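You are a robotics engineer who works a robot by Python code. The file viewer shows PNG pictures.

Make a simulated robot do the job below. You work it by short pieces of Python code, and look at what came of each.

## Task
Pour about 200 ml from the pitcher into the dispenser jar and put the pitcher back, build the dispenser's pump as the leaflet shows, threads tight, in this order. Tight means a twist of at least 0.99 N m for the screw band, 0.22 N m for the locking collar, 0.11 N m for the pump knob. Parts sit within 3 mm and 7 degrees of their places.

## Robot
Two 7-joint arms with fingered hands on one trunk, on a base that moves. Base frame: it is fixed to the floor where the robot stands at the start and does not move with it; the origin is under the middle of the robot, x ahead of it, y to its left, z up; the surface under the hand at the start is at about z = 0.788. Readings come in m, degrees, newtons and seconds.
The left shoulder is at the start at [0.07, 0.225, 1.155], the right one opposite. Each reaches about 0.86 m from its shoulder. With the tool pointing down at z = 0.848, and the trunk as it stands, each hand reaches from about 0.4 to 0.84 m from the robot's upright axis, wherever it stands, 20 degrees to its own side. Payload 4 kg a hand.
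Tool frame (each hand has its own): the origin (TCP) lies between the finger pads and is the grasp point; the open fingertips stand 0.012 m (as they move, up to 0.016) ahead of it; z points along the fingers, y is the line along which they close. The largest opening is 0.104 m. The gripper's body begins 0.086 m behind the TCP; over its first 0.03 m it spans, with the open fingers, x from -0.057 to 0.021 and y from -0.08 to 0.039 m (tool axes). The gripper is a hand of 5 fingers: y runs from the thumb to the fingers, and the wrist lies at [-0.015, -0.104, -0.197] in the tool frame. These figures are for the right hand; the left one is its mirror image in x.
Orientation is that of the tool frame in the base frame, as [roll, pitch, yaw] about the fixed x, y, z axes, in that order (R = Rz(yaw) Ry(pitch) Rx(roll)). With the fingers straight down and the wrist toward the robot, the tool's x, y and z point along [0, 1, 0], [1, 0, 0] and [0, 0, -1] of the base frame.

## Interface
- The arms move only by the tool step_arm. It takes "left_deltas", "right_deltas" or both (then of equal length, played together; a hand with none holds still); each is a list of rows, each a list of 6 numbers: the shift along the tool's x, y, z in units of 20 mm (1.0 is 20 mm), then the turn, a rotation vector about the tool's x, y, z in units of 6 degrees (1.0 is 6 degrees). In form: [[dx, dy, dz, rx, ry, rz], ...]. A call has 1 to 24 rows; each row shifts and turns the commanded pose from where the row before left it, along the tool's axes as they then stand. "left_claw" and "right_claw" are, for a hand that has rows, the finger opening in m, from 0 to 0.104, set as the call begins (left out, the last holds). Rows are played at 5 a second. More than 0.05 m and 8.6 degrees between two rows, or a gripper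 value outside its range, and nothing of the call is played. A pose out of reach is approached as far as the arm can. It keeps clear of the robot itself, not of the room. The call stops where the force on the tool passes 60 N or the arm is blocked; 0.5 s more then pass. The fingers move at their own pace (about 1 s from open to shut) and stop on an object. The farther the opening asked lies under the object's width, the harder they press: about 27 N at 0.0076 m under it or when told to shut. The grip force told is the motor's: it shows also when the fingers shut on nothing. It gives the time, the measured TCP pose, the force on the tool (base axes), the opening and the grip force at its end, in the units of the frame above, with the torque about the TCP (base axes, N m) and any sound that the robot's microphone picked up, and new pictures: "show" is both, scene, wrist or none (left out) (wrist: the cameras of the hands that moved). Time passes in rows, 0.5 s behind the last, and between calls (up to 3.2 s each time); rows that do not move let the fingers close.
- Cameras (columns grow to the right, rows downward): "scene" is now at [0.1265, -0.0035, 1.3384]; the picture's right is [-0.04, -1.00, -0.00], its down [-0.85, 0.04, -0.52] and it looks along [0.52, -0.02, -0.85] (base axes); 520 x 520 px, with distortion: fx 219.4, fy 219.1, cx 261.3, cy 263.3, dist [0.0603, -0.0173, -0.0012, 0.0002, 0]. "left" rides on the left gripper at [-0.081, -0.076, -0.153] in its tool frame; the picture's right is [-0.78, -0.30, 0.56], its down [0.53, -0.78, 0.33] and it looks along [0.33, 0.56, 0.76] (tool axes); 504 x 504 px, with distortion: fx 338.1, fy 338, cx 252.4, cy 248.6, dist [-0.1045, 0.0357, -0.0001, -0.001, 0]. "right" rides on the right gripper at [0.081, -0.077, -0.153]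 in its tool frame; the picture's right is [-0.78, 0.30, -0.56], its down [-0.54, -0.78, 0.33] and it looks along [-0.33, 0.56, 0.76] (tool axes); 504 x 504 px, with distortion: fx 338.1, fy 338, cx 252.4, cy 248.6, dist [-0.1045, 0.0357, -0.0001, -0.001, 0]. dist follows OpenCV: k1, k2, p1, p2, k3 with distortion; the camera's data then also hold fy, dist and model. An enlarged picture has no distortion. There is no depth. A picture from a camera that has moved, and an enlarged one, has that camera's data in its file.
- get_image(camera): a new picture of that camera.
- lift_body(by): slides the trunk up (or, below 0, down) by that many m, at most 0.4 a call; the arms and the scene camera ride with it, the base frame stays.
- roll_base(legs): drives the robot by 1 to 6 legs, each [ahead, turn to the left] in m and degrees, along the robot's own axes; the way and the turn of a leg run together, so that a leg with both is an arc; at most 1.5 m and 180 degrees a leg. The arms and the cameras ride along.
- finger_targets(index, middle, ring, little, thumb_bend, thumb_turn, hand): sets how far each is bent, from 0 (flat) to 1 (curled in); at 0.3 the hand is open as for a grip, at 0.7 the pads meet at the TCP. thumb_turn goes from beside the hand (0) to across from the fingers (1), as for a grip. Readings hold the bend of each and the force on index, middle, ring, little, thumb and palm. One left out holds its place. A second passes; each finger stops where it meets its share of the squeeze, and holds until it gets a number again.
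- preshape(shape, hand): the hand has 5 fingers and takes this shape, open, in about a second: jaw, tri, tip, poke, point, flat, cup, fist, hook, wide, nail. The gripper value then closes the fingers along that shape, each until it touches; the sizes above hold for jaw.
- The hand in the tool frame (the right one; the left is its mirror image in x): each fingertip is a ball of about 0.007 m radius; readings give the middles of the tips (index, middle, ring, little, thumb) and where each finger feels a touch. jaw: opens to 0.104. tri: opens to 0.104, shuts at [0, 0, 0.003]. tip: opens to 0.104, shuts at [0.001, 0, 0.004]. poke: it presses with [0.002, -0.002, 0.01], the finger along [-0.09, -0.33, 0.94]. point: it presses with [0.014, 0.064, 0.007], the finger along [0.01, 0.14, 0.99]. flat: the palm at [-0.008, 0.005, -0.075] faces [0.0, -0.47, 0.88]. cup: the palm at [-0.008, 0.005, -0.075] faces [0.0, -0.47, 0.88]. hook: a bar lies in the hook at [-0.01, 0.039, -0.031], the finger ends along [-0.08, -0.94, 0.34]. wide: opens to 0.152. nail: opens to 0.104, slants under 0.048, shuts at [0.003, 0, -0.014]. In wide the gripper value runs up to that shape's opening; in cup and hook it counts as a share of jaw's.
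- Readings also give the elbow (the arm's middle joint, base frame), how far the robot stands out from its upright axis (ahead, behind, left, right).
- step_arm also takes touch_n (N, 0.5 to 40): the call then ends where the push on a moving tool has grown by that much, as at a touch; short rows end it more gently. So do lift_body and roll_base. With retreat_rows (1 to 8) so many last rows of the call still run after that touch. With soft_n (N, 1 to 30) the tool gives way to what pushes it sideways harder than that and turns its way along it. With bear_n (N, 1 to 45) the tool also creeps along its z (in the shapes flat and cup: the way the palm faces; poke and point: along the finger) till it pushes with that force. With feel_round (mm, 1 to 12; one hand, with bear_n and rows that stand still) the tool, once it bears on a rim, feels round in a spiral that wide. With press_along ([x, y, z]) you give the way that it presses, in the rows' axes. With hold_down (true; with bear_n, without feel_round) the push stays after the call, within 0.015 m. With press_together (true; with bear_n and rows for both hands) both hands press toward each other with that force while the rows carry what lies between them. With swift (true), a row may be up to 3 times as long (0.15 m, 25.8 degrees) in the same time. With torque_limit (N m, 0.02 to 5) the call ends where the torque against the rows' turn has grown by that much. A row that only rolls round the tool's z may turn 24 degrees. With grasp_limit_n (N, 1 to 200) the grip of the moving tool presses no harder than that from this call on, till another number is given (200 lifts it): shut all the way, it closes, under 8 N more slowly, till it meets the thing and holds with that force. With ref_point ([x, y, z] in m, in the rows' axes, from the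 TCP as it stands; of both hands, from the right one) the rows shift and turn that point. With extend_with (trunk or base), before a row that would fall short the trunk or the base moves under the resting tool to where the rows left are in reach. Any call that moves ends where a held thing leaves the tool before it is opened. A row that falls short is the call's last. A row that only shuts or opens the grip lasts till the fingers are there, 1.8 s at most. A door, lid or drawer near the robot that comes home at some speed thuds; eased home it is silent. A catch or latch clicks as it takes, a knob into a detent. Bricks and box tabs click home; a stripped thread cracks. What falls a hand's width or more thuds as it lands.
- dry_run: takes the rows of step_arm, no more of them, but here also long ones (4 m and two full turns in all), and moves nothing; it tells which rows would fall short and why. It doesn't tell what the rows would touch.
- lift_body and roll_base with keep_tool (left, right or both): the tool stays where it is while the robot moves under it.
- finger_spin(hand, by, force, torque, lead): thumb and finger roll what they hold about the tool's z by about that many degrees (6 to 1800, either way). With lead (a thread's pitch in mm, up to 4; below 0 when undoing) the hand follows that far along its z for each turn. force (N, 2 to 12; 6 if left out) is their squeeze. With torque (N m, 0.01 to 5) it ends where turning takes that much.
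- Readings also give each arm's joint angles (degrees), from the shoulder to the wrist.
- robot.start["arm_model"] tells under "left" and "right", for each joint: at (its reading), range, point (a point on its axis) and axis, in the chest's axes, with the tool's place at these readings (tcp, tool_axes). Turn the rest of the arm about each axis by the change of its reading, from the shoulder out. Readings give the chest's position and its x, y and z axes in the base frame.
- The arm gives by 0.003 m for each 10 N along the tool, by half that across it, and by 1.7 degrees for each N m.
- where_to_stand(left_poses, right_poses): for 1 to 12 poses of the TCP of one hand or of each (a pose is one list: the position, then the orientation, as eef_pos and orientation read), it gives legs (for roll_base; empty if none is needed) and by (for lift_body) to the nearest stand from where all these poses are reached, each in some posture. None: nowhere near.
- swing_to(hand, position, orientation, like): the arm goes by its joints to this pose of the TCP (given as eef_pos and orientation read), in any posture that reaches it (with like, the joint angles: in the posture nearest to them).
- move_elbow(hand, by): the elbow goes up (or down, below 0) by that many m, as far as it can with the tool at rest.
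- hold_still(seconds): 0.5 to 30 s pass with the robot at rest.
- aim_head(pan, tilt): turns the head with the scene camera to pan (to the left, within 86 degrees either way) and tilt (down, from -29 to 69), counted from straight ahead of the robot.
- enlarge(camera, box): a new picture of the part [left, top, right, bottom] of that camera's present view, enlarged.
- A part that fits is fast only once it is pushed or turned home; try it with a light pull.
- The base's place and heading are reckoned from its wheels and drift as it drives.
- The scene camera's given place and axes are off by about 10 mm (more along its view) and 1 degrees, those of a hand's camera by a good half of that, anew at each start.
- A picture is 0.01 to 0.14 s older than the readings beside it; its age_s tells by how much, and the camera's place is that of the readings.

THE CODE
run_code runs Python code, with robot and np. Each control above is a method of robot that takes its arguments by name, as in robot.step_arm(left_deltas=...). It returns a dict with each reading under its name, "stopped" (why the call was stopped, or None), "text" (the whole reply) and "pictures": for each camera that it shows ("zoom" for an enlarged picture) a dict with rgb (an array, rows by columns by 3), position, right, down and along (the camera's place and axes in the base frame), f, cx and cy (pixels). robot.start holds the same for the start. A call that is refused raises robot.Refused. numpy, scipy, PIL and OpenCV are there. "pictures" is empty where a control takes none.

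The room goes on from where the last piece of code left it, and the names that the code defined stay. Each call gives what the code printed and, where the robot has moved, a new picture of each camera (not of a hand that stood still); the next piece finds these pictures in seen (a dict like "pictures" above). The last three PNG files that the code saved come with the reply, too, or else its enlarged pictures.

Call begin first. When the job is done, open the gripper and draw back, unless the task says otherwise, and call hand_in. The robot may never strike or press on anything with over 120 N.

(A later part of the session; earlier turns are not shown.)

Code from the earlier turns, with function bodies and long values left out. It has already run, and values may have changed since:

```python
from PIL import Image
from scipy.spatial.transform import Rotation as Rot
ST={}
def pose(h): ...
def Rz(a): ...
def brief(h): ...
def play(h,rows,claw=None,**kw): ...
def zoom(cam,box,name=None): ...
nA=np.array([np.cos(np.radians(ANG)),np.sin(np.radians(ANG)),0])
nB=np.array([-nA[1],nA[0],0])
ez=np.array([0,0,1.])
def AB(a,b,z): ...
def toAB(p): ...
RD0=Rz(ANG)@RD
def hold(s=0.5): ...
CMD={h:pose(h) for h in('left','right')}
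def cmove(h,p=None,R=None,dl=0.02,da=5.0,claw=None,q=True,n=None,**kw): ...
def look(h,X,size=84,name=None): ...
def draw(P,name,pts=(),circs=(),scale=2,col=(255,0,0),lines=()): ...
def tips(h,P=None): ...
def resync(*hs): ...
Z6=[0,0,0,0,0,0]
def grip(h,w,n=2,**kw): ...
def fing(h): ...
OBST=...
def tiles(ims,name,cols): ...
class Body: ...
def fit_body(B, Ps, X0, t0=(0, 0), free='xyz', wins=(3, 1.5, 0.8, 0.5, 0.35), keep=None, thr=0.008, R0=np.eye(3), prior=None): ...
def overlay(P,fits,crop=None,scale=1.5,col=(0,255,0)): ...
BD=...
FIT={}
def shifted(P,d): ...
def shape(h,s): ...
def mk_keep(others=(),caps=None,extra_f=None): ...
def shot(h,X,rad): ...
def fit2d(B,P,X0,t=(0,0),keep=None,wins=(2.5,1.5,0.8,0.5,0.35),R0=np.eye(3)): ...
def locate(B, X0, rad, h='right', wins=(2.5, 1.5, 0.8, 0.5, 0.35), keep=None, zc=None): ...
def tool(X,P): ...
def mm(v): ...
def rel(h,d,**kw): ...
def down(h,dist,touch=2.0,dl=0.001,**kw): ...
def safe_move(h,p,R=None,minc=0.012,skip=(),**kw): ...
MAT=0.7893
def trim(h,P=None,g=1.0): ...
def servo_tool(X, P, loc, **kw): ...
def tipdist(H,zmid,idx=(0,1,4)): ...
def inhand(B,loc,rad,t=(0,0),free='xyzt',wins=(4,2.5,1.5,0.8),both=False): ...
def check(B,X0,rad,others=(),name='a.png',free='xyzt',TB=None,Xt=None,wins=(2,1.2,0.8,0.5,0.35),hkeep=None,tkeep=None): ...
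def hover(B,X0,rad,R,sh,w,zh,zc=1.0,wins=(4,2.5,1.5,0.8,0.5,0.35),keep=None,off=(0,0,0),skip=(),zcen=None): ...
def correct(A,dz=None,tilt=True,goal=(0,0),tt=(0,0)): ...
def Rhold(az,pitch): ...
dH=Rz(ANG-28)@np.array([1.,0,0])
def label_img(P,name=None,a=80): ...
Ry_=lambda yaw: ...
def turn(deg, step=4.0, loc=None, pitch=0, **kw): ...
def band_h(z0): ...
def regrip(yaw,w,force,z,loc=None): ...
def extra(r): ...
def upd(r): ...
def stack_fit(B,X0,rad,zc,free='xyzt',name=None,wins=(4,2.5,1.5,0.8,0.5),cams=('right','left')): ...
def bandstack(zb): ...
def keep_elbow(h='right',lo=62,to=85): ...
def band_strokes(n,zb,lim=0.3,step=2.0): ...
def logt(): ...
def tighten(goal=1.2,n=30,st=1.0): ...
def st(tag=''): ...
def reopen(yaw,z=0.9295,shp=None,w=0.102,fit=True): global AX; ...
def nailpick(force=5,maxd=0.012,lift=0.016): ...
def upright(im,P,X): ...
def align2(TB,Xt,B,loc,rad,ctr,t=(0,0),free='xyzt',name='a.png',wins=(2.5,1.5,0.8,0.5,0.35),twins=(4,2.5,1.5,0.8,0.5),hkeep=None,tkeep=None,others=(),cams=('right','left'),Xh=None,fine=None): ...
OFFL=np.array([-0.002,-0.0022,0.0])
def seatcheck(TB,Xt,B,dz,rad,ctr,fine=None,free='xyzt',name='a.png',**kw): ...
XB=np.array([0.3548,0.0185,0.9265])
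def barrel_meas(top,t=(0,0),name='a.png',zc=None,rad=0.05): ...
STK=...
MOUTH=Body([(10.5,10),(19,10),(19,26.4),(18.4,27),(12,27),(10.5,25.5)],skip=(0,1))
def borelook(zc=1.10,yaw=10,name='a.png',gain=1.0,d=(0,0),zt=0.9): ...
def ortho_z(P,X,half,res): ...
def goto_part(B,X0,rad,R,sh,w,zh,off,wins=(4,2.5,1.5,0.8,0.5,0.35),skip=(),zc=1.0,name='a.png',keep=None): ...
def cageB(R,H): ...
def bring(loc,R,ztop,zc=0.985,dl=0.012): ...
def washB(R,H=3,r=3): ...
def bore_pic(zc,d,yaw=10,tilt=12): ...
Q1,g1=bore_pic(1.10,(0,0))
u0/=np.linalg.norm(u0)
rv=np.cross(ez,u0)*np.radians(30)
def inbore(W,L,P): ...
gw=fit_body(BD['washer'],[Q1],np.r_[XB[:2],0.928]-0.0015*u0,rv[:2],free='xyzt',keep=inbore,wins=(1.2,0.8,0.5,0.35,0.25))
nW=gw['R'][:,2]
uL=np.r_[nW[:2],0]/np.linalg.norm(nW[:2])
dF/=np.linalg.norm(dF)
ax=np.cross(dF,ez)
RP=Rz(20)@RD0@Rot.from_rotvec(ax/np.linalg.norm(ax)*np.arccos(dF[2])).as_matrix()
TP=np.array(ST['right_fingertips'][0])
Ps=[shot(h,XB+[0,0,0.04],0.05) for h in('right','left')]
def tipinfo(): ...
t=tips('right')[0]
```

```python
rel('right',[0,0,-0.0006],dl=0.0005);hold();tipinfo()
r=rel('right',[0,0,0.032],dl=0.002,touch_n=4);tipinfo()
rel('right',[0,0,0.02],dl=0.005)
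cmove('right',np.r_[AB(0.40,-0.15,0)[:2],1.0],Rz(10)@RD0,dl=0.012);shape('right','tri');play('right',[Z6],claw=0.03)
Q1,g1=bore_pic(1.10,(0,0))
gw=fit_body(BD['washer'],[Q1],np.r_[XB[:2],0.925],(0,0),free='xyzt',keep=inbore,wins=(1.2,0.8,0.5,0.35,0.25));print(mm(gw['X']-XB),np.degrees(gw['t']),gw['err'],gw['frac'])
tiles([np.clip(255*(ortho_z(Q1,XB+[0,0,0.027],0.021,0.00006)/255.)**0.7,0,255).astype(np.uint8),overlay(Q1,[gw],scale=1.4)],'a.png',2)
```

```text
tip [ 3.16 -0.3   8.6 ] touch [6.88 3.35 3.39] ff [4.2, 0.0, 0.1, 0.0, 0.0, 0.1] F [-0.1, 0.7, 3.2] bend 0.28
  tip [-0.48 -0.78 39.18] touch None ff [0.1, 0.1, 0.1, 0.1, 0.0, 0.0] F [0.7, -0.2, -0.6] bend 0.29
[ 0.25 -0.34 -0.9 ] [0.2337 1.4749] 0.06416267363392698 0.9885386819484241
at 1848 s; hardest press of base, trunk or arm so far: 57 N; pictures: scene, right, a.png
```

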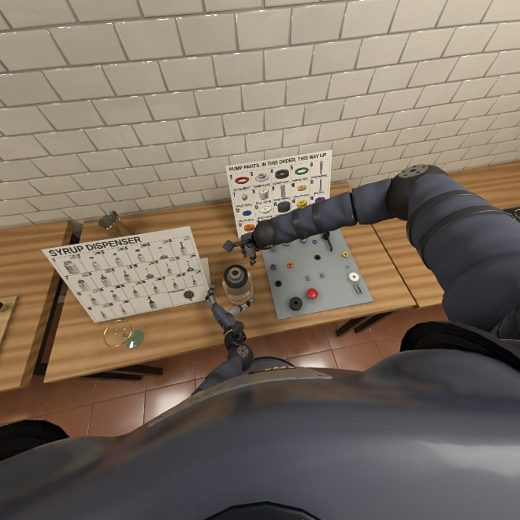

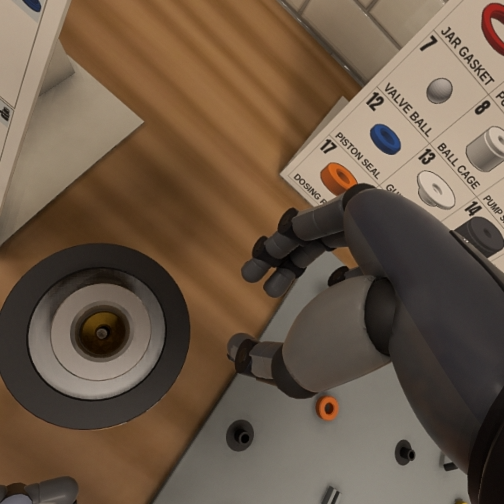

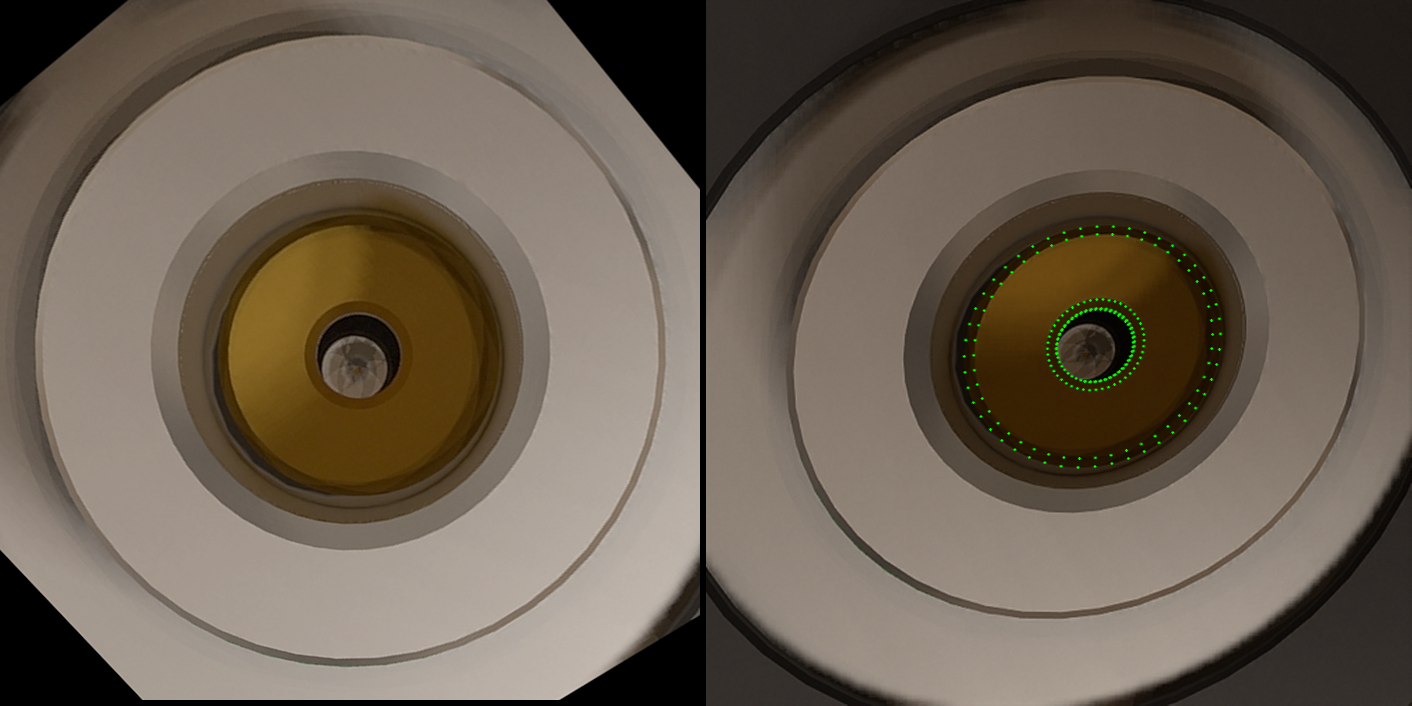

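```python
Xp=AB(0.5288,-0.3681,MAT);RPi=Ry_(0)
cmove('right',np.r_[CMD['right'][0][:2],1.0],dl=0.01)
safe_move('right',np.r_[Xp[:2],1.0],RPi);safe_move('right',np.r_[Xp[:2],0.908],RPi,minc=-1,dl=0.01);hold();brief('right')
P=shot('right',Xp+[0,0,0.055],0.045);trim('right',P,0.8)
Image.fromarray(overlay(P,[dict(B=BD['piston'],X=Xp,R=np.eye(3))],scale=2)).save('a.png')
```

```text
right: t=1857.2 p=[ 0.5905 -0.2538  0.9072] o=[179.0, -0.1, 101.8] F=[0.1, 0.4, 0.2] M=[-0.03, 0.03, 0.0] w=0.03 g=0.0 ff=[0.1, 0.1, 0.0, 0.0, 0.0, 0.1] q=[66.3, 40.6, -111.3, 66.8, 34.8, -24.1, 74.2] el=[0.304, -0.4371, 1.3034]
at 1857 s; hardest press of base, trunk or arm so far: 57 N; pictures: scene, right, a.png
```

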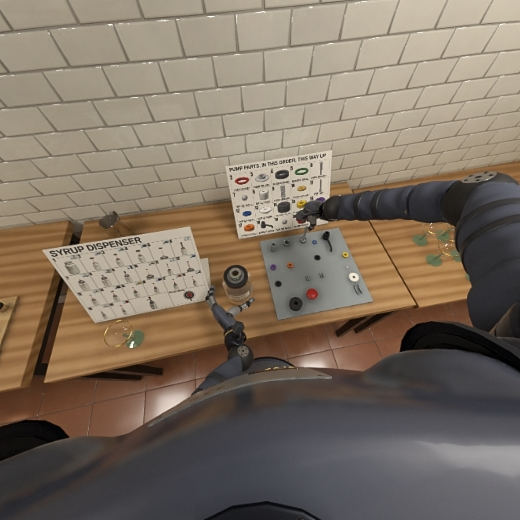

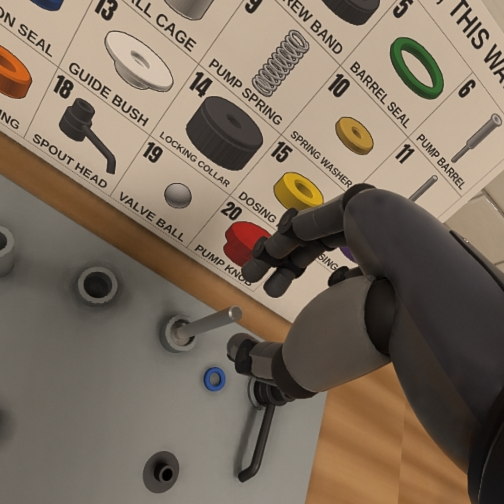

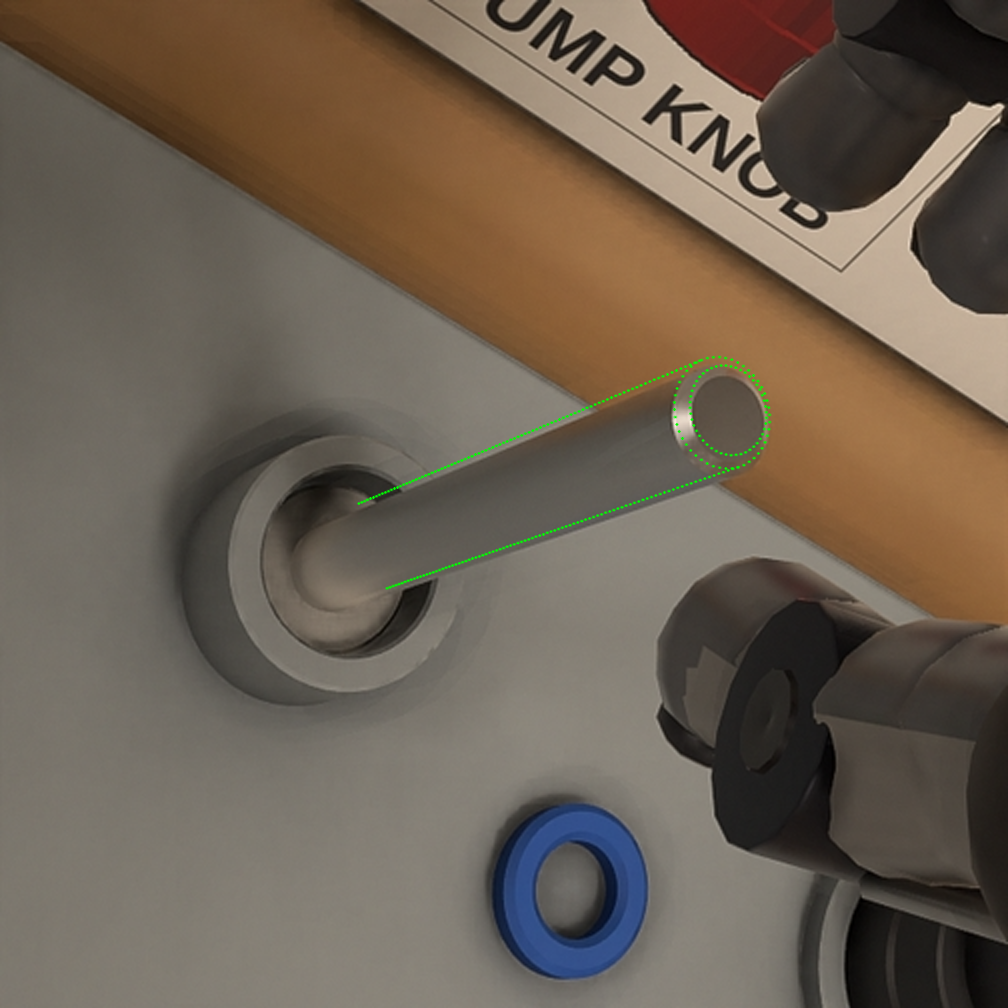

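```python
g=fit_body(BD['piston'],[P],Xp,free='xy',keep=mk_keep(),wins=(1.5,0.8,0.5,0.35));print(toAB(g['X']),g['err'],g['frac']);Xp=g['X'].copy()
Xtop=Xp+[0,0,0.0965];PT=np.array([0,-0.0005,0.0035-0.014])
servo_tool(Xtop,P,PT+[0,0,0.022]);hold()
P=shot('right',Xtop-[0,0,0.02],0.03);g=fit_body(BD['piston'],[P],Xp,free='xy',keep=mk_keep(),wins=(1.5,0.8,0.5,0.35));Xtop=g['X']+[0,0,0.0965];print(mm(tool(Xtop,P)))
servo_tool(Xtop,P,PT,dl=0.003,touch_n=2)
grip('right',0.0,6,grasp_limit_n=7);hold();fing('right');print(ST['right_mean force'])
rel('right',[0,0,0.025],dl=0.003,touch_n=3);hold();fing('right');print(ST['right_mean force'])
p,R=pose('right');P=shot('right',p+R@PT-[0,0,0.045],0.045)
def pistT(Rh=9.85,hh=10,L=96.5): return Body([(0,-L),(Rh-.7,-L),(Rh,-L+.7),(Rh,-L+hh-.7),(Rh-.7,-L+hh),(5,-L+hh),(5,-1),(4,0),(0,0)])
g=fit_body(pistT(),[P],P['tp']+P['tR']@PT,free='xyt',keep=mk_keep(),wins=(4,2.5,1.5,0.8,0.5));print(mm(tool(g['X'],P)),np.degrees(g['t']),g['err'],g['frac'])
Image.fromarray(overlay(P,[g],scale=2)).save('a.png')
```

```text
[ 0.5279 -0.3682  0.7893] 0.05784988429348471 0.9126506024096386
[ 0.33 -0.45 11.29]
  right w=0.0026 g=5.7 ff=[2.8, 3.6, 0.0, 0.1, 4.8, 0.0] bend=[0.7, 0.7, 1.0, 1.0, 0.68, 1.0] F=[-0.7, 0.4, 0.3] M=[0.0, 0.02, 0.0]
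   tips=[[0.0089, 0.0057, 0.0045], [-0.0088, 0.007, 0.0042], [-0.025, -0.0066, -0.064], [-0.0361, -0.0052, -0.0696], [0.0001, -0.0092, 0.003]] {'right_touch': [[0.0045, 0.0028, 0.004], [-0.0039, 0.0041, 0.0025], None, None, [0.0, -0.0035, 0.0027]]}
  right w=0.0015 g=6.4 ff=[2.9, 3.7, 0.0, 0.0, 5.1, 0.0] bend=[0.7, 0.7, 1.0, 1.0, 0.69, 1.0] F=[0.2, 0.1, -0.2] M=[0.01, 0.01, -0.03]
   tips=[[0.0089, 0.0057, 0.0045], [-0.0088, 0.007, 0.0042], [-0.0252, -0.0062, -0.0647], [-0.0368, -0.0046, -0.0698], [0.0001, -0.0092, 0.003]] {'right_touch': [[0.0044, 0.0042, 0.0039], [-0.0041, 0.004, 0.0026], None, None, [-0.001, -0.003, 0.0029]]}
[0.1, 0.05, 0.25]
  right w=0.0 g=6.5 ff=[4.1, 4.5, 0.1, 0.0, 4.8, 0.0] bend=[0.7, 0.7, 1.0, 1.0, 0.69, 1.0] F=[0.6, -0.2, -0.8] M=[0.0, -0.01, 0.04]
   tips=[[0.009, 0.0061, 0.0035], [-0.0088, 0.007, 0.0042], [-0.0244, -0.0037, -0.0658], [-0.0368, -0.0046, -0.0698], [0.0001, -0.0092, 0.003]] {'right_touch': [[0.0046, 0.0038, 0.0041], [-0.0045, 0.005, 0.0039], None, None, [0.0001, -0.0026, 0.0036]]}
[0.16, -0.3, -0.48]
[ -0.43   2.71 -10.45] [-1.1144  1.8872] 0.0563136735137027 0.9375
at 1867 s; hardest press of base, trunk or arm so far: 57 N; pictures: scene, right, a.png
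```

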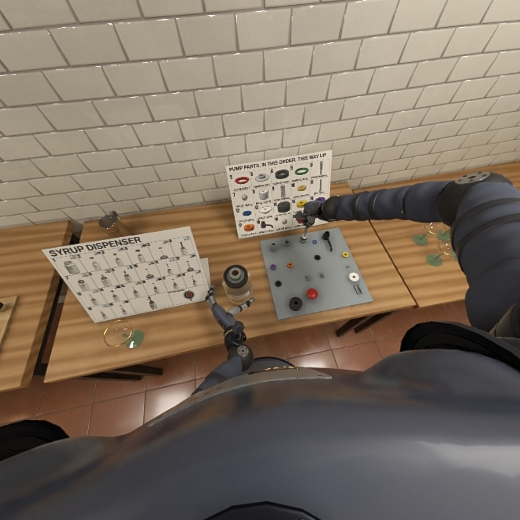

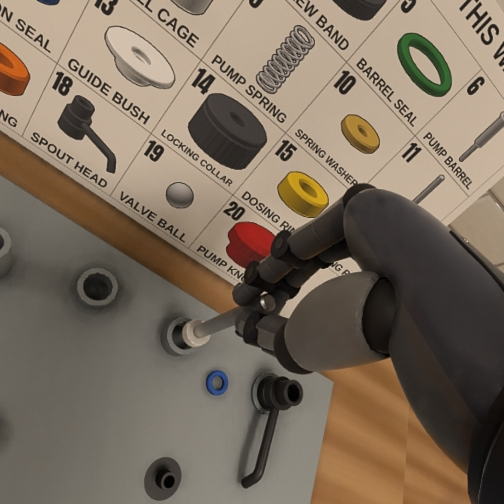

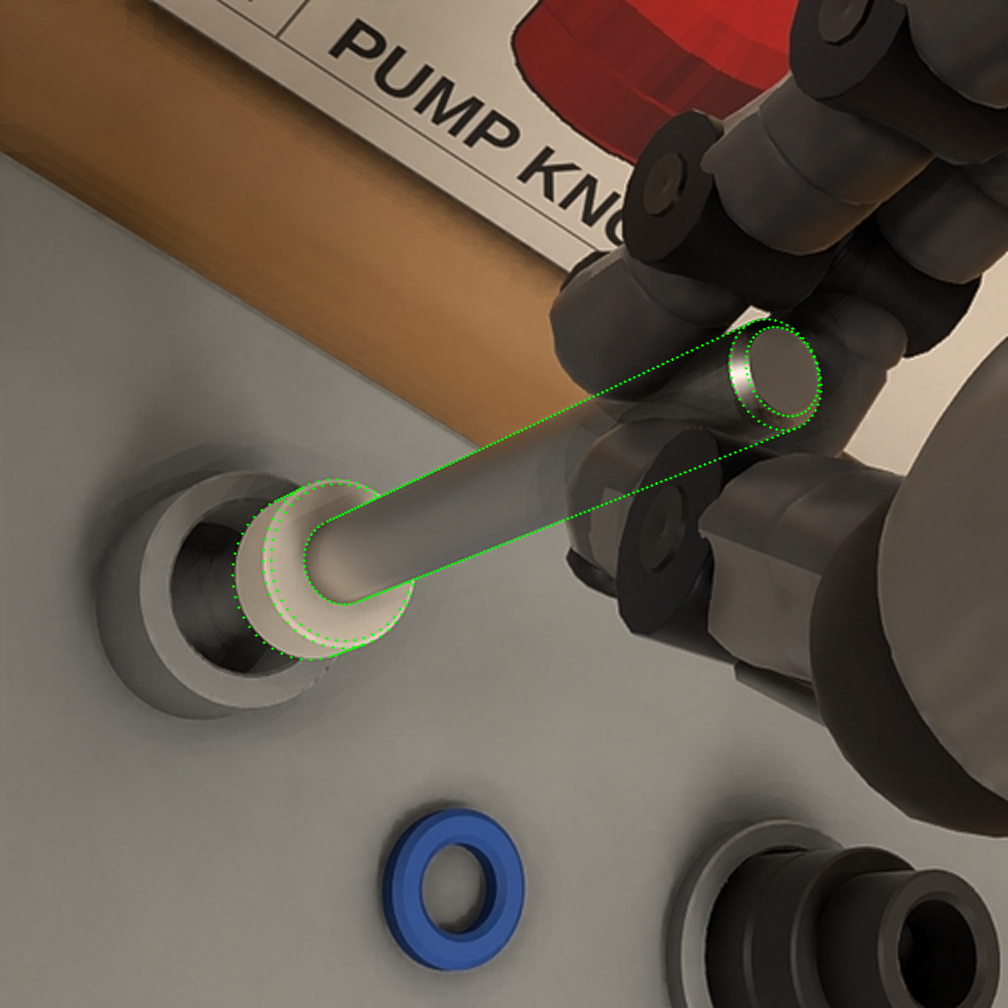

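```python
OBST['piston']=(0.528,-0.368,0.014,0.805)
PIS=Body([(0,0),(9.15,0),(9.85,.7),(9.85,9.3),(9.15,10),(5,10),(5,95.5),(4,96.5),(0,96.5)])
PL_=tool(g['X']-0.0965*g['R'][:,2],P);print(mm(PL_));RJ=Ry_(25)
bring(PL_,RJ,XB[2]+0.027+0.008,zc=1.065)
A=align2(STK,XB,PIS,PL_,0.06,0.04,fine=MOUTH,t=Rz(25)[:2,:2]@g['t'])
correct(A,dz=0.031)
A=align2(STK,XB,PIS,A['loc'],0.06,0.04,fine=MOUTH,name='b.png');fing('right')
```

```text
[-1.79 -2.4  85.91]
  right w=0.0 g=4.7 ff=[2.9, 3.5, 0.1, 0.0, 3.9, 0.0] bend=[0.7, 0.7, 1.0, 1.0, 0.69, 1.0] F=[0.5, -0.5, 1.0] M=[-0.01, -0.03, -0.02]
   tips=[[0.0093, 0.0045, 0.0036], [-0.0088, 0.007, 0.0042], [-0.0249, -0.0041, -0.0644], [-0.0375, -0.0062, -0.0695], [0.0001, -0.0092, 0.003]] {'right_touch': [[0.0038, 0.0033, 0.0043], [-0.0054, 0.005, 0.0046], None, None, [0.0001, -0.0026, 0.0027]]}
  target [0.3558 0.0179 0.9268] L-R [-5.28 -1.5   1.31] fine [array([ 0.59, -0.65,  0.3 ]), array([0.04, 0.12, 0.12])] err [(0.13, 0.9), (0.13, 0.88)] 
  held-target mm [-2.17 -1.38 33.92] tilt [-3.1  3.4] res [0.15 0.15] err 0.11 frac 0.74 loc [-2.   -4.81 87.78]
  target [0.3552 0.019  0.9255] L-R [-4.22 -2.74  2.61] fine [array([0.17, 0.1 , 0.08]), array([ 0.33, -0.03,  0.71])] err [(0.37, 0.84), (0.13, 0.88)] 
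  held-target mm [ 0.61 -0.23 31.17] tilt [0.1 0.2] res [0.36 0.36] err 0.10 frac 0.67 loc [-2.08 -5.23 87.92]
  right w=0.0 g=4.6 ff=[3.1, 3.6, 0.1, 0.0, 3.9, 0.0] bend=[0.7, 0.7, 1.0, 1.0, 0.69, 1.0] F=[0.1, 0.1, 0.0] M=[0.01, 0.01, 0.01]
   tips=[[0.0093, 0.0045, 0.0036], [-0.0088, 0.007, 0.0042], [-0.0249, -0.0041, -0.0644], [-0.0375, -0.0062, -0.0695], [0.0, -0.0076, 0.0032]] {'right_touch': [[0.0044, 0.0031, 0.0044], [-0.0049, 0.005, 0.0042], None, None, [0.0002, -0.003, 0.0027]]}
at 1881 s; hardest press of base, trunk or arm so far: 57 N; pictures: scene, right, a.png, b.png
```

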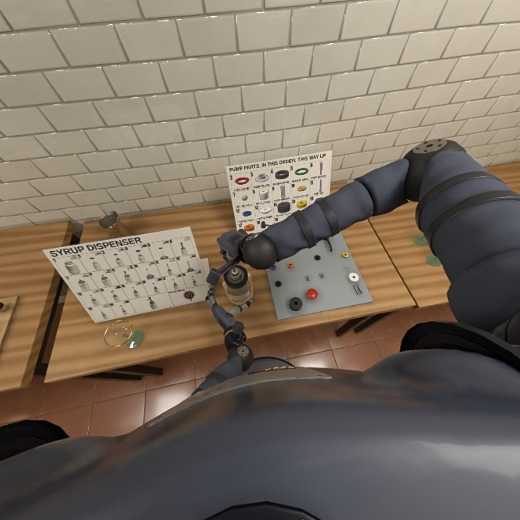

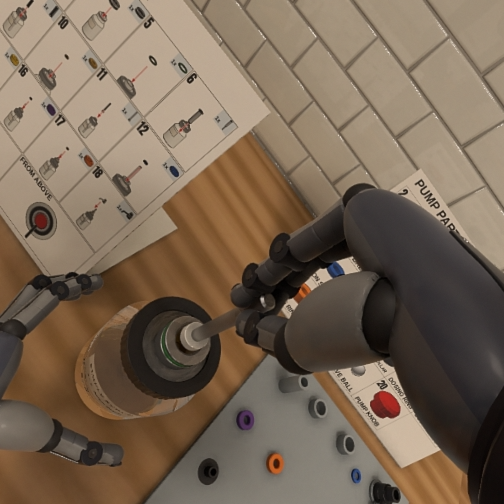

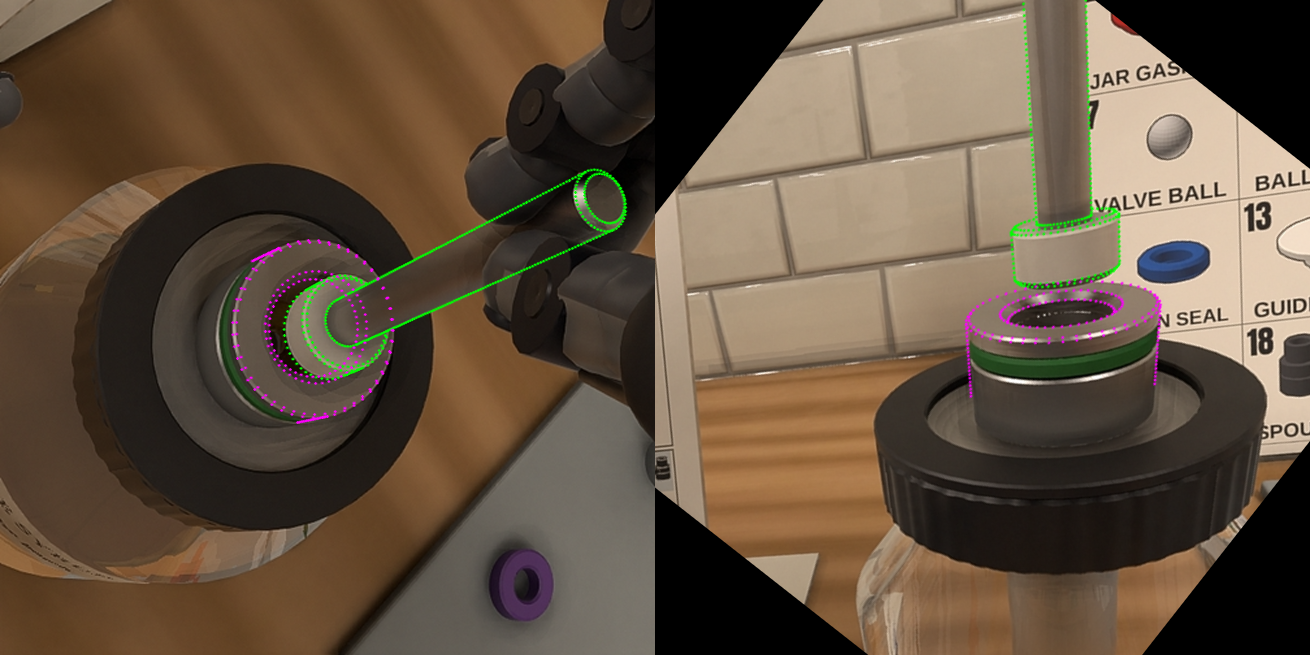

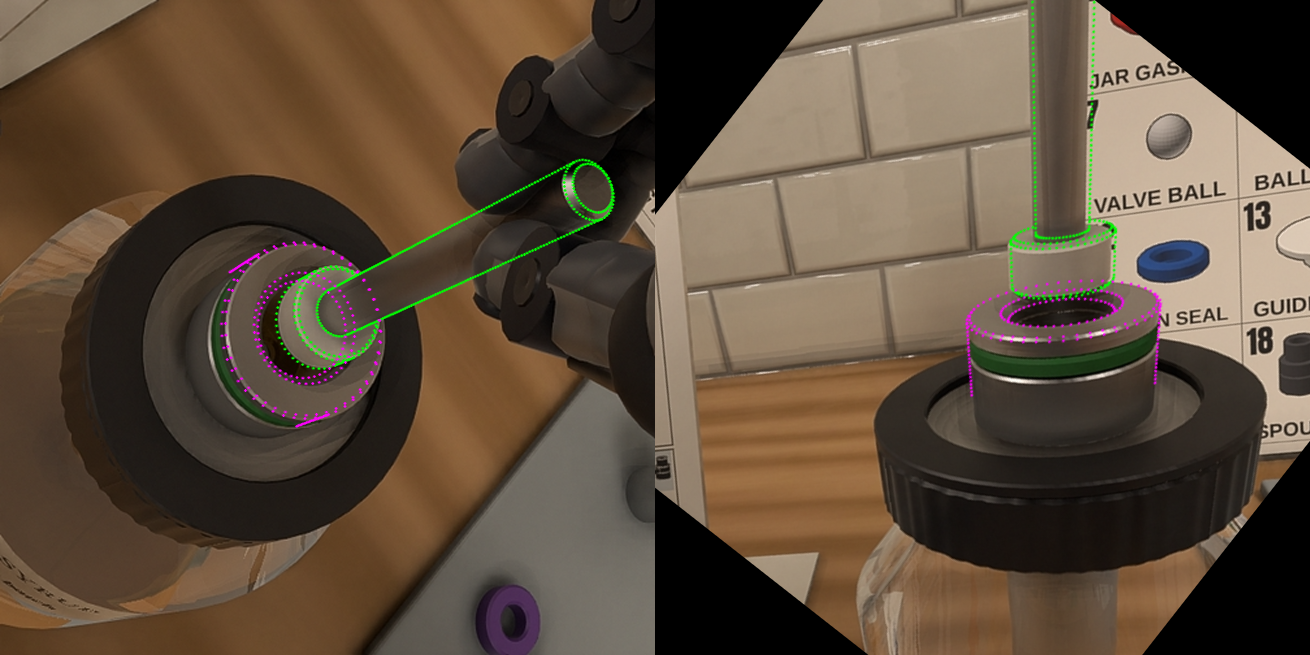

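```python
z0=pose('right')[0][2]
rel('right',[-0.0002,0,0],dl=0.001)
hit=down('right',0.032,touch=1.5,dl=0.001);print('sunk',mm(z0-pose('right')[0][2]));hold();fing('right');print(ST['right_mean force'])
look('left',XB+[0,0,0.04],140,'b.png');
```

```text
['stopped in row 6 (right hand): the force on the tool changed by as much as was asked; the commanded pose now l']
  down: hit=True z=1.0180 F=[0.3, -0.3, 0.7] ff=[3.0, 3.8, 0.0, 0.1, 4.2, 0.0]
sunk 26.8
  right w=0.0 g=4.6 ff=[3.2, 3.6, 0.0, 0.0, 4.3, 0.1] bend=[0.7, 0.7, 1.0, 1.0, 0.69, 1.0] F=[0.1, -1.7, 0.9] M=[-0.01, 0.01, 0.01]
   tips=[[0.0093, 0.0045, 0.0036], [-0.0088, 0.007, 0.0042], [-0.0249, -0.0041, -0.0644], [-0.0375, -0.0062, -0.0695], [0.0, -0.0076, 0.0032]] {'right_touch': [[0.005, 0.0028, 0.0039], [-0.0049, 0.0048, 0.0034], None, None, [-0.0002, -0.0014, 0.0029]]}
[-0.12, 0.49, 0.92]
at 1889 s; hardest press of base, trunk or arm so far: 57 N; pictures: scene, right, b.png
```

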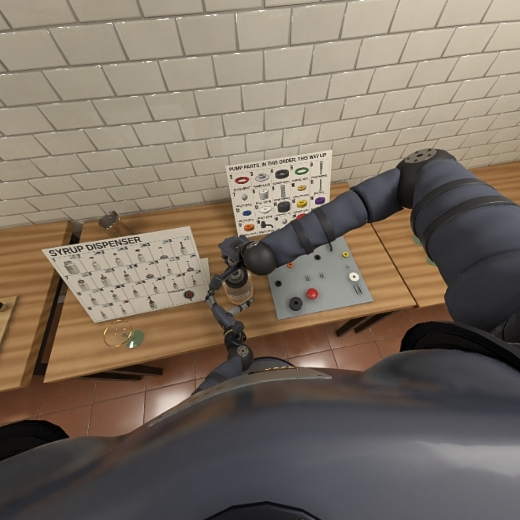

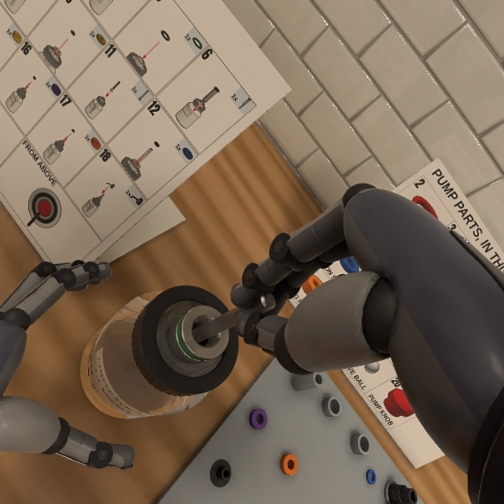

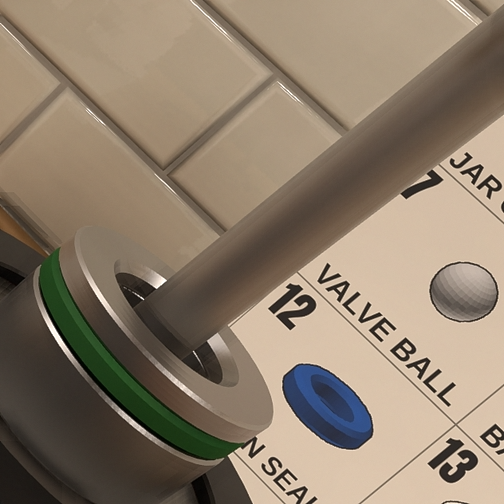

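```python
grip('right',0.03,3)
rel('right',[0,0,0.035],dl=0.005)
rel('left',[0,0,0.04]-0.01*dH,dl=0.01);hold();brief('left')
ROD=Body([(0,-60),(5,-60),(5,-1),(4,0),(0,0)],skip=(0,))
RT=XB+[0,0,0.099]
def rodfit(name='a.png',zlo=0.03,TB=None,t0=(0,0),RT0=None):
    TB=STK if TB is None else TB;RT0=RT if RT0 is None else RT0
    hold();Ps=[shot(h,XB+[0,0,0.05],0.062) for h in('right','left')];H0=dict(B=ROD,X=RT0,R=np.eye(3));kp=mk_keep([H0]);G=[]
    for P in Ps:
        g=fit2d(TB,P,XB+(OFFL if P['h']=='left' else 0),keep=kp,wins=(4,2.5,1.5,0.8,0.5));g=fit_body(TB,[P],g['X'],free='xyz',keep=kp,wins=(2,1.2,0.8,0.5,0.35));G.append(g)
    X=G[0]['X'];Qs=[shifted(P,X-g['X']) for P,g in zip(Ps,G)];T=dict(B=TB,X=X,R=np.eye(3))
    H=fit_body(ROD,Qs,RT0-XB+X,t0,free='xyzt',keep=mk_keep([T],extra_f=lambda W,L,P:W[:,2]>X[2]+zlo),wins=(3,2,1.2,0.8,0.5,0.35))
    print('  stack',X,'L-R',mm(G[1]['X']-X),'rod top',mm(H['X']-X),'tilt',np.degrees(H['t']).round(2),'err %.2f frac %.2f'%(H['err'],H['frac']))
    tiles([overlay(Qs[0],[H,T],scale=1.3),upright(overlay(Qs[1],[H,T],scale=1.3),Qs[1],X)],name,2);H['T']=T;H['off']=G[1]['X']-X;return H
H=rodfit()
```

```text
right w=0.0304 g=0.0 ff=[0.0, 0.0, 0.1, 0.0, 0.0, 0.0] bend=[0.58, 0.58, 0.95, 0.96, 0.59, 1.0] F=[-0.7, -0.1, 0.1] M=[0.01, 0.0, 0.01]
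   tips=[[0.0081, 0.0219, 0.004], [-0.0092, 0.0216, 0.0029], [-0.025, -0.0058, -0.0561], [-0.0364, -0.0076, -0.0616], [0.0001, -0.0224, 0.0029]] {}
left: t=1895.8 p=[0.3062 0.0354 0.9171] o=[-179.5, 70.2, 162.6] F=[0.6, 0.1, 0.2] M=[-0.02, -0.02, 0.0] w=0.1318 g=0.0 ff=[0.1, 0.1, 0.0, 0.0, 0.0, 0.0] q=[28.7, 17.3, -109.1, 85.7, -43.7, -96.6, -160.9] el=[0.0648, 0.258, 1.1272]
  stack [0.3553 0.0182 0.9265] L-R [-4.76 -1.71  1.89] rod top [  1.48  -0.72 100.13] tilt [0.56 5.24] err 0.12 frac 0.74
at 1896 s; hardest press of base, trunk or arm so far: 57 N; pictures: scene, right, left, a.png
```

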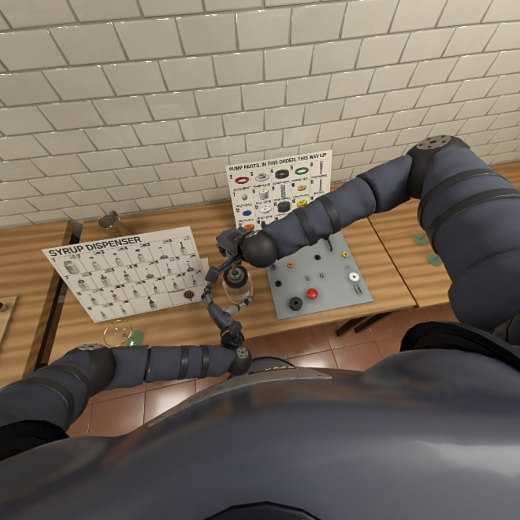

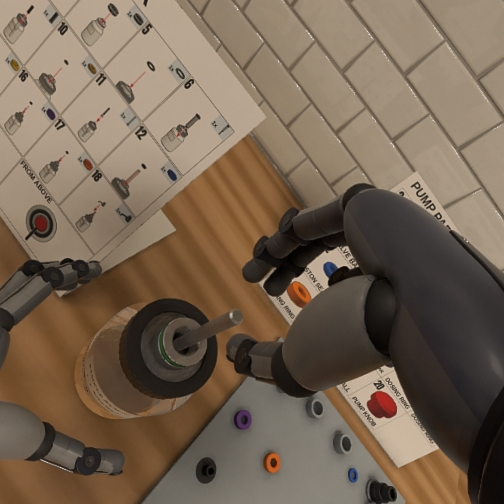

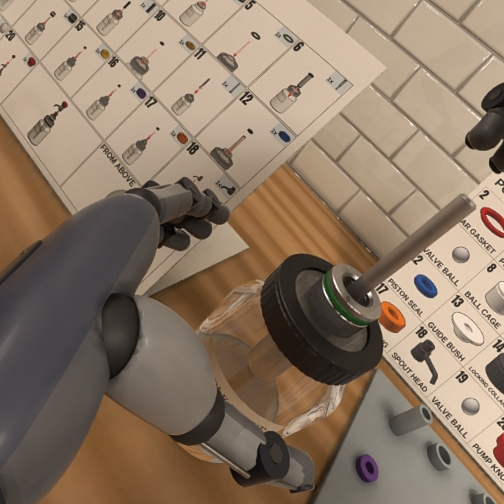

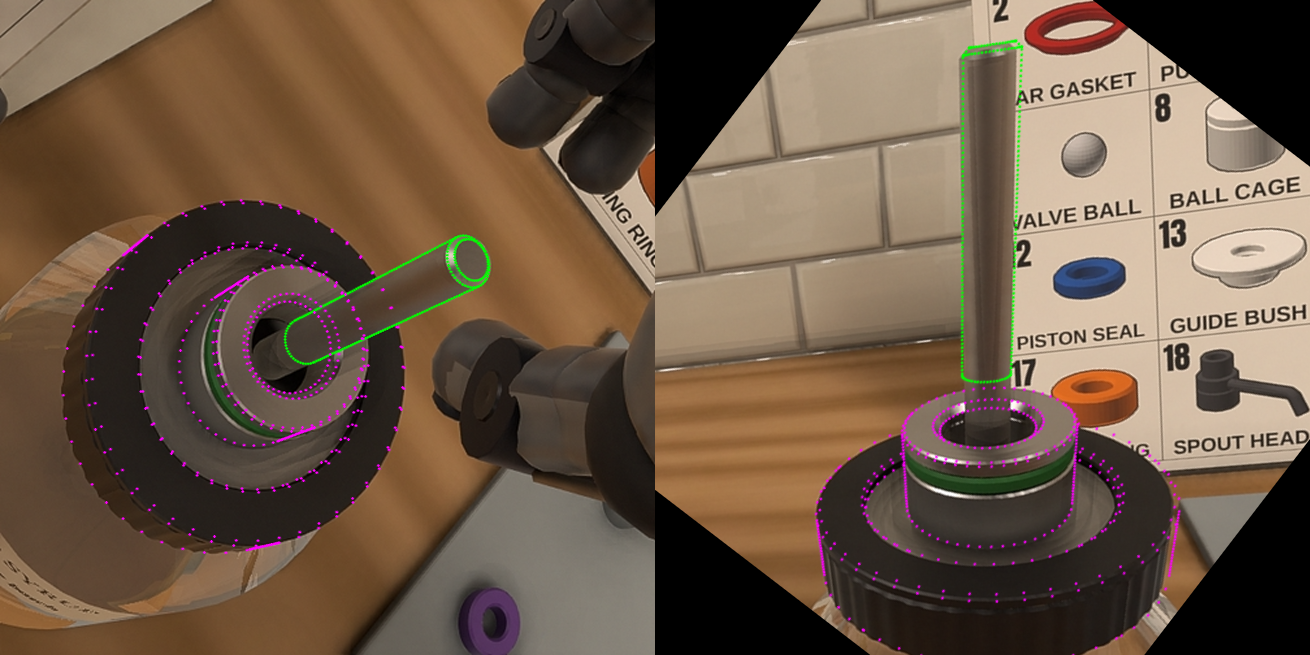

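```python
OFFL=np.array([-0.004,-0.0017,0.0015]);XB=np.array([0.355,0.0184,0.9265]);RT=XB+[0.0005,-0.0005,0.0995]
OBST['rod']=(*toAB(XB)[:2],0.006,1.028);OBST['spout']=(0.521,-0.468,0.012,0.832)
cmove('right',np.r_[CMD['right'][0][:2],1.07],dl=0.01)
safe_move('right',AB(0.42,-0.2,1.06),Rz(15)@RD0,minc=0.005)
Xbl=np.r_[FIT['blue']['X'][:2],MAT];RBl=Rz(22)@RD0@Rot.from_euler('y',-4,degrees=True).as_matrix();NL=np.array([0.0022,-0.0009,-0.007])
F=goto_part(BD['blue'],Xbl,0.03,RBl,'nail',0.031,0.83,NL,zc=1.0)
```

```text
located [ 0.5091 -0.4146  0.7893] shift [0.33 1.04 0.  ] err 0.14 frac 0.98 q [48.3, 36.2, -88.7, 41.5, 109.0, -13.7, -38.1]
at 1909 s; hardest press of base, trunk or arm so far: 57 N; pictures: scene, right, a.png
```

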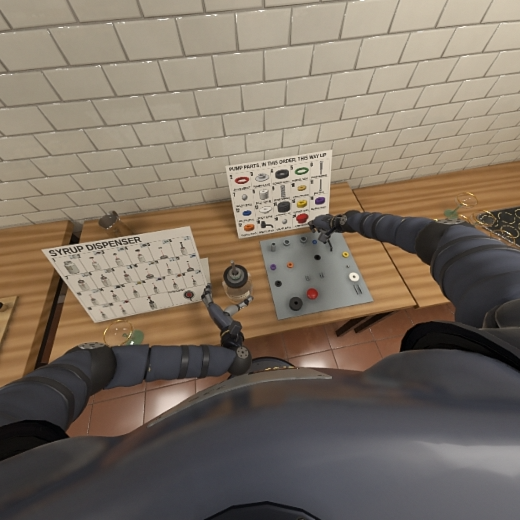

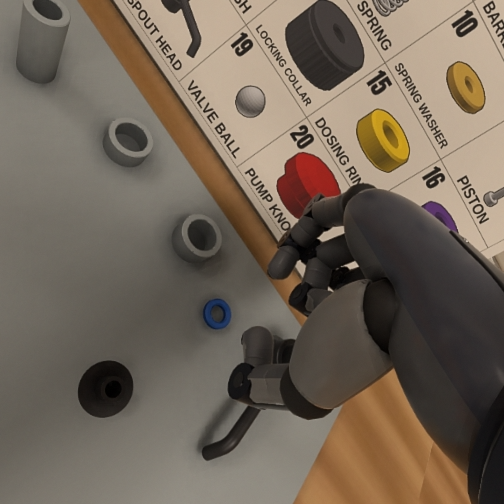

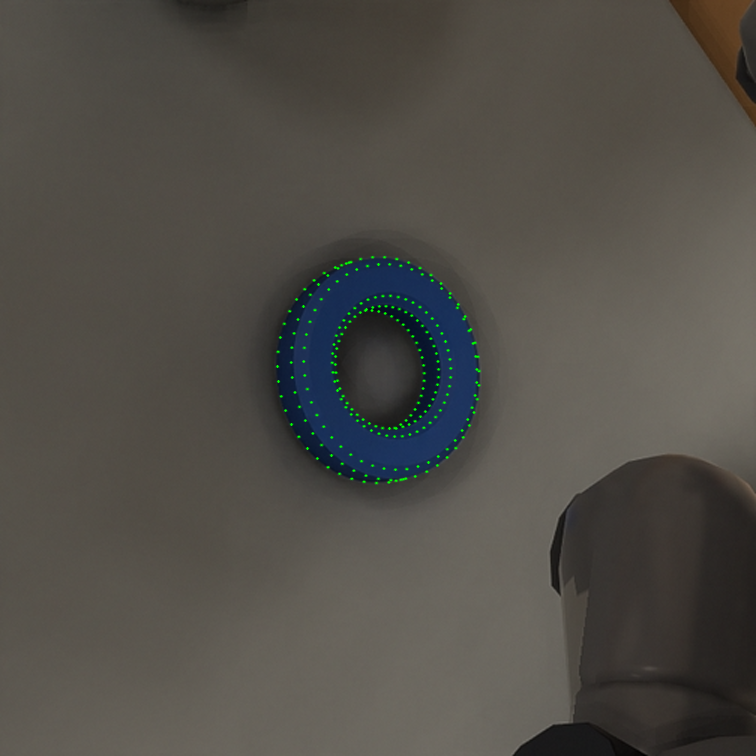

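```python
r=upd(robot.lift_body(by=-0.04,keep_tool='both'));print(extra(r),ST['chest position']);hold();brief('right');brief('left');resync('right','left')
Xbl=F['X'].copy()
r=cmove('right',Xbl+[0,0,0.025]-RBl@NL,RBl,dl=0.004,touch_n=2);assert not r['stopped']
hold();F=locate(BD['blue'],Xbl,0.03);trim('right',F['P'],0.7);Xbl=F['X'].copy()
r=cmove('right',Xbl+[0,0,0.008]-RBl@NL,RBl,dl=0.002,touch_n=2);hold();fing('right');brief('right')
F=locate(BD['blue'],Xbl,0.03);print(mm(tool(F['X']+[0,0,0.008],F['P'])),F['err'],F['frac']);Image.fromarray(overlay(F['P'],[F])).save('a.png')
zoom('scene',[300,215,345,260],'b.png');
```

```text
[] [-0.0869, -0.084, 1.3766]
right: t=1910.6 p=[ 0.5831 -0.3062  0.8301] o=[179.8, 3.9, 123.5] F=[-0.2, 0.6, 0.4] M=[0.0, -0.04, 0.03] w=0.0311 g=0.0 ff=[0.0, 0.0, 0.0, 0.0, 0.1, 0.1] q=[59.6, 41.8, -107.5, 53.6, 101.9, -9.1, -16.9] el=[0.2882, -0.4464, 1.2409]
left: t=1910.6 p=[0.307  0.0348 0.9177] o=[-179.5, 70.2, 162.6] F=[-0.3, 0.3, 0.2] M=[0.02, 0.0, 0.01] w=0.1318 g=0.1 ff=[0.1, 0.0, 0.1, 0.0, 0.1, 0.0] q=[31.5, 19.7, -109.2, 94.9, -42.7, -100.5, -165.6] el=[0.0718, 0.279, 1.1032]
  right w=0.0311 g=0.1 ff=[0.0, 0.1, 0.1, 0.1, 0.0, 0.1] bend=[0.7, 0.93, 0.95, 0.96, 0.5, 1.0] F=[0.0, 0.4, 0.5] M=[0.01, 0.02, 0.02]
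   tips=[[0.0025, 0.0231, -0.0139], [-0.0096, -0.0038, -0.047], [-0.025, -0.0058, -0.0561], [-0.0372, -0.0087, -0.0619], [0.002, -0.0235, -0.0151]] {}
right: t=1915.5 p=[ 0.587  -0.3025  0.789 ] o=[-179.9, 4.1, 123.9] F=[0.0, 0.4, 0.5] M=[0.01, 0.02, 0.02] w=0.0311 g=0.1 ff=[0.0, 0.1, 0.1, 0.1, 0.0, 0.1] q=[48.5, 35.2, -88.6, 39.9, 110.9, -14.3, -40.5] el=[0.2698, -0.4156, 1.1902]
[ 2.36 -1.99 -7.63] 0.13691761698099003 0.9680232558139535
at 1916 s; hardest press of base, trunk or arm so far: 57 N; pictures: scene, right, a.png, b.png
```

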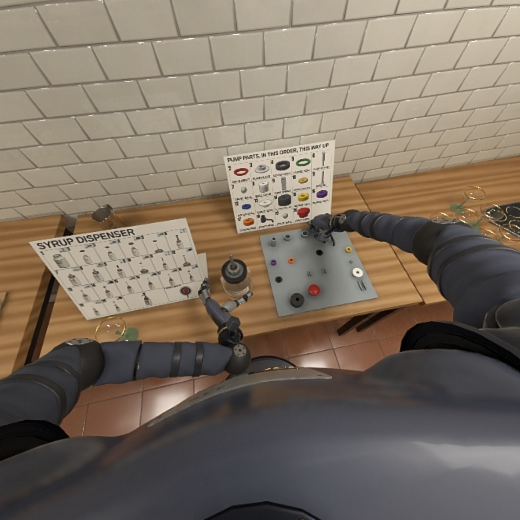

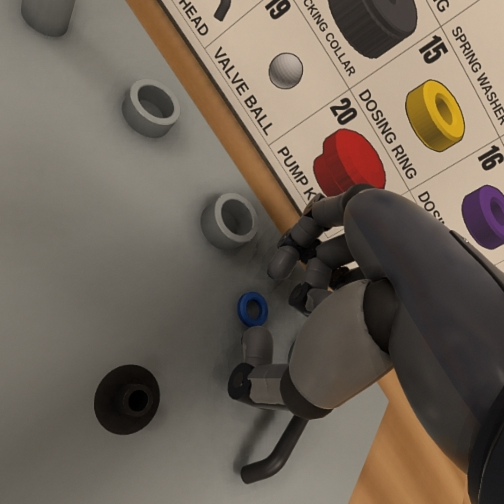

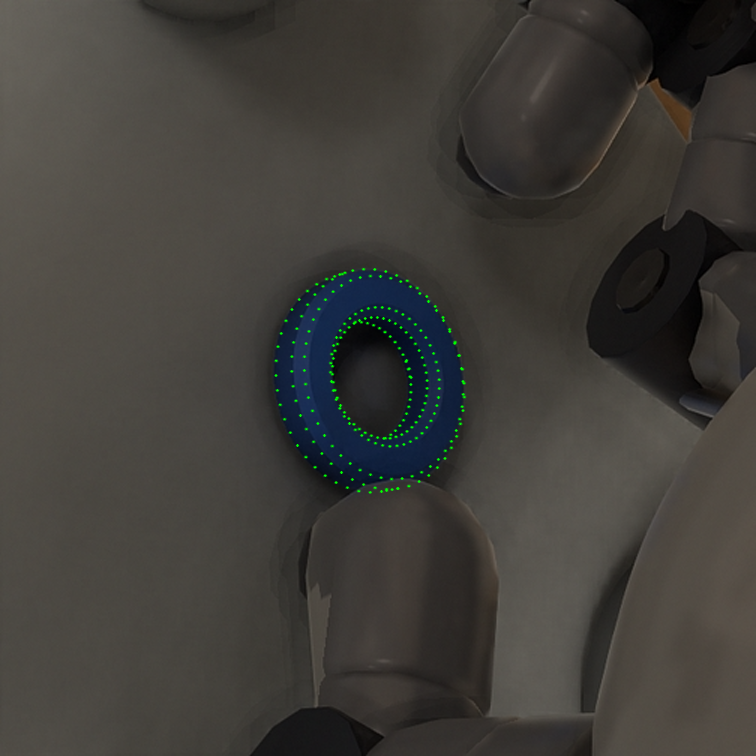

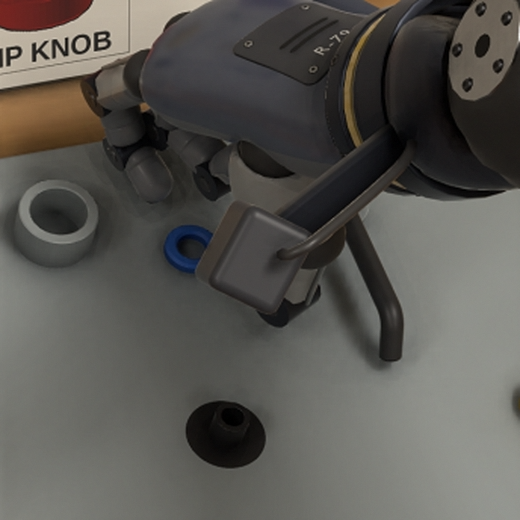

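```python
rel('right',RBl@np.array([0,-0.001,0]),dl=0.001)
nailpick(force=4,lift=0.016)
G=inhand(BD['blue'],[0.0024,-0.0013,-0.0075],0.025);Image.fromarray(overlay(G['P'],[G])).save('a.png')
```

```text
['stopped in row 12 (right hand): the force on the tool changed by as much as was asked; the commanded pose now ']
  down: hit=True z=0.7804 F=[-0.3, 0.6, 2.0] ff=[2.0, 0.1, 0.0, 0.1, 0.0, 0.1]
[ 0.5843 -0.3028  0.7807] [0.3, 0.6, 3.4]
  right w=0.0308 g=0.1 ff=[2.9, 0.1, 0.0, 0.1, 0.1, 0.1] bend=[0.7, 0.93, 0.95, 0.96, 0.5, 1.0] F=[0.3, 0.6, 3.4] M=[0.03, -0.04, -0.01]
   tips=[[0.0029, 0.0223, -0.0137], [-0.0096, -0.0038, -0.047], [-0.025, -0.0058, -0.0561], [-0.0372, -0.0087, -0.0619], [0.002, -0.0235, -0.0151]] {'right_touch': [[0.0057, 0.0183, -0.0066], None, None, None, None]}
[ 0.5855 -0.3032  0.7826]
  right w=0.0138 g=3.6 ff=[5.4, 0.1, 0.0, 0.0, 5.4, 0.0] bend=[0.73, 0.98, 1.0, 1.0, 0.5, 1.0] F=[0.2, -0.4, 2.6] M=[0.02, -0.01, 0.0]
   tips=[[0.0029, 0.0132, -0.0127], [-0.0091, -0.0028, -0.0533], [-0.0248, -0.007, -0.0615], [-0.0355, -0.0074, -0.0685], [0.0025, -0.0164, -0.0153]] {'right_touch': [[0.002, 0.0085, -0.0091], None, None, None, [0.002, -0.011, -0.009]]}
  right w=0.013 g=3.8 ff=[3.4, 0.0, 0.0, 0.0, 4.1, 0.0] bend=[0.73, 0.98, 1.0, 1.0, 0.5, 1.0] F=[0.1, -0.1, 0.2] M=[-0.02, 0.0, -0.01]
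   tips=[[0.0029, 0.0132, -0.0127], [-0.0092, -0.0032, -0.0543], [-0.0248, -0.007, -0.0615], [-0.0355, -0.0074, -0.0685], [0.0032, -0.0156, -0.0141]] {'right_touch': [[0.0019, 0.0085, -0.0087], None, None, None, [0.0016, -0.0117, -0.0081]]}
  in hand [  4.53  -4.21 -11.71] tilt [3.6 1.7] err 0.113 frac 0.92
at 1923 s; hardest press of base, trunk or arm so far: 57 N; pictures: scene, right, a.png
```

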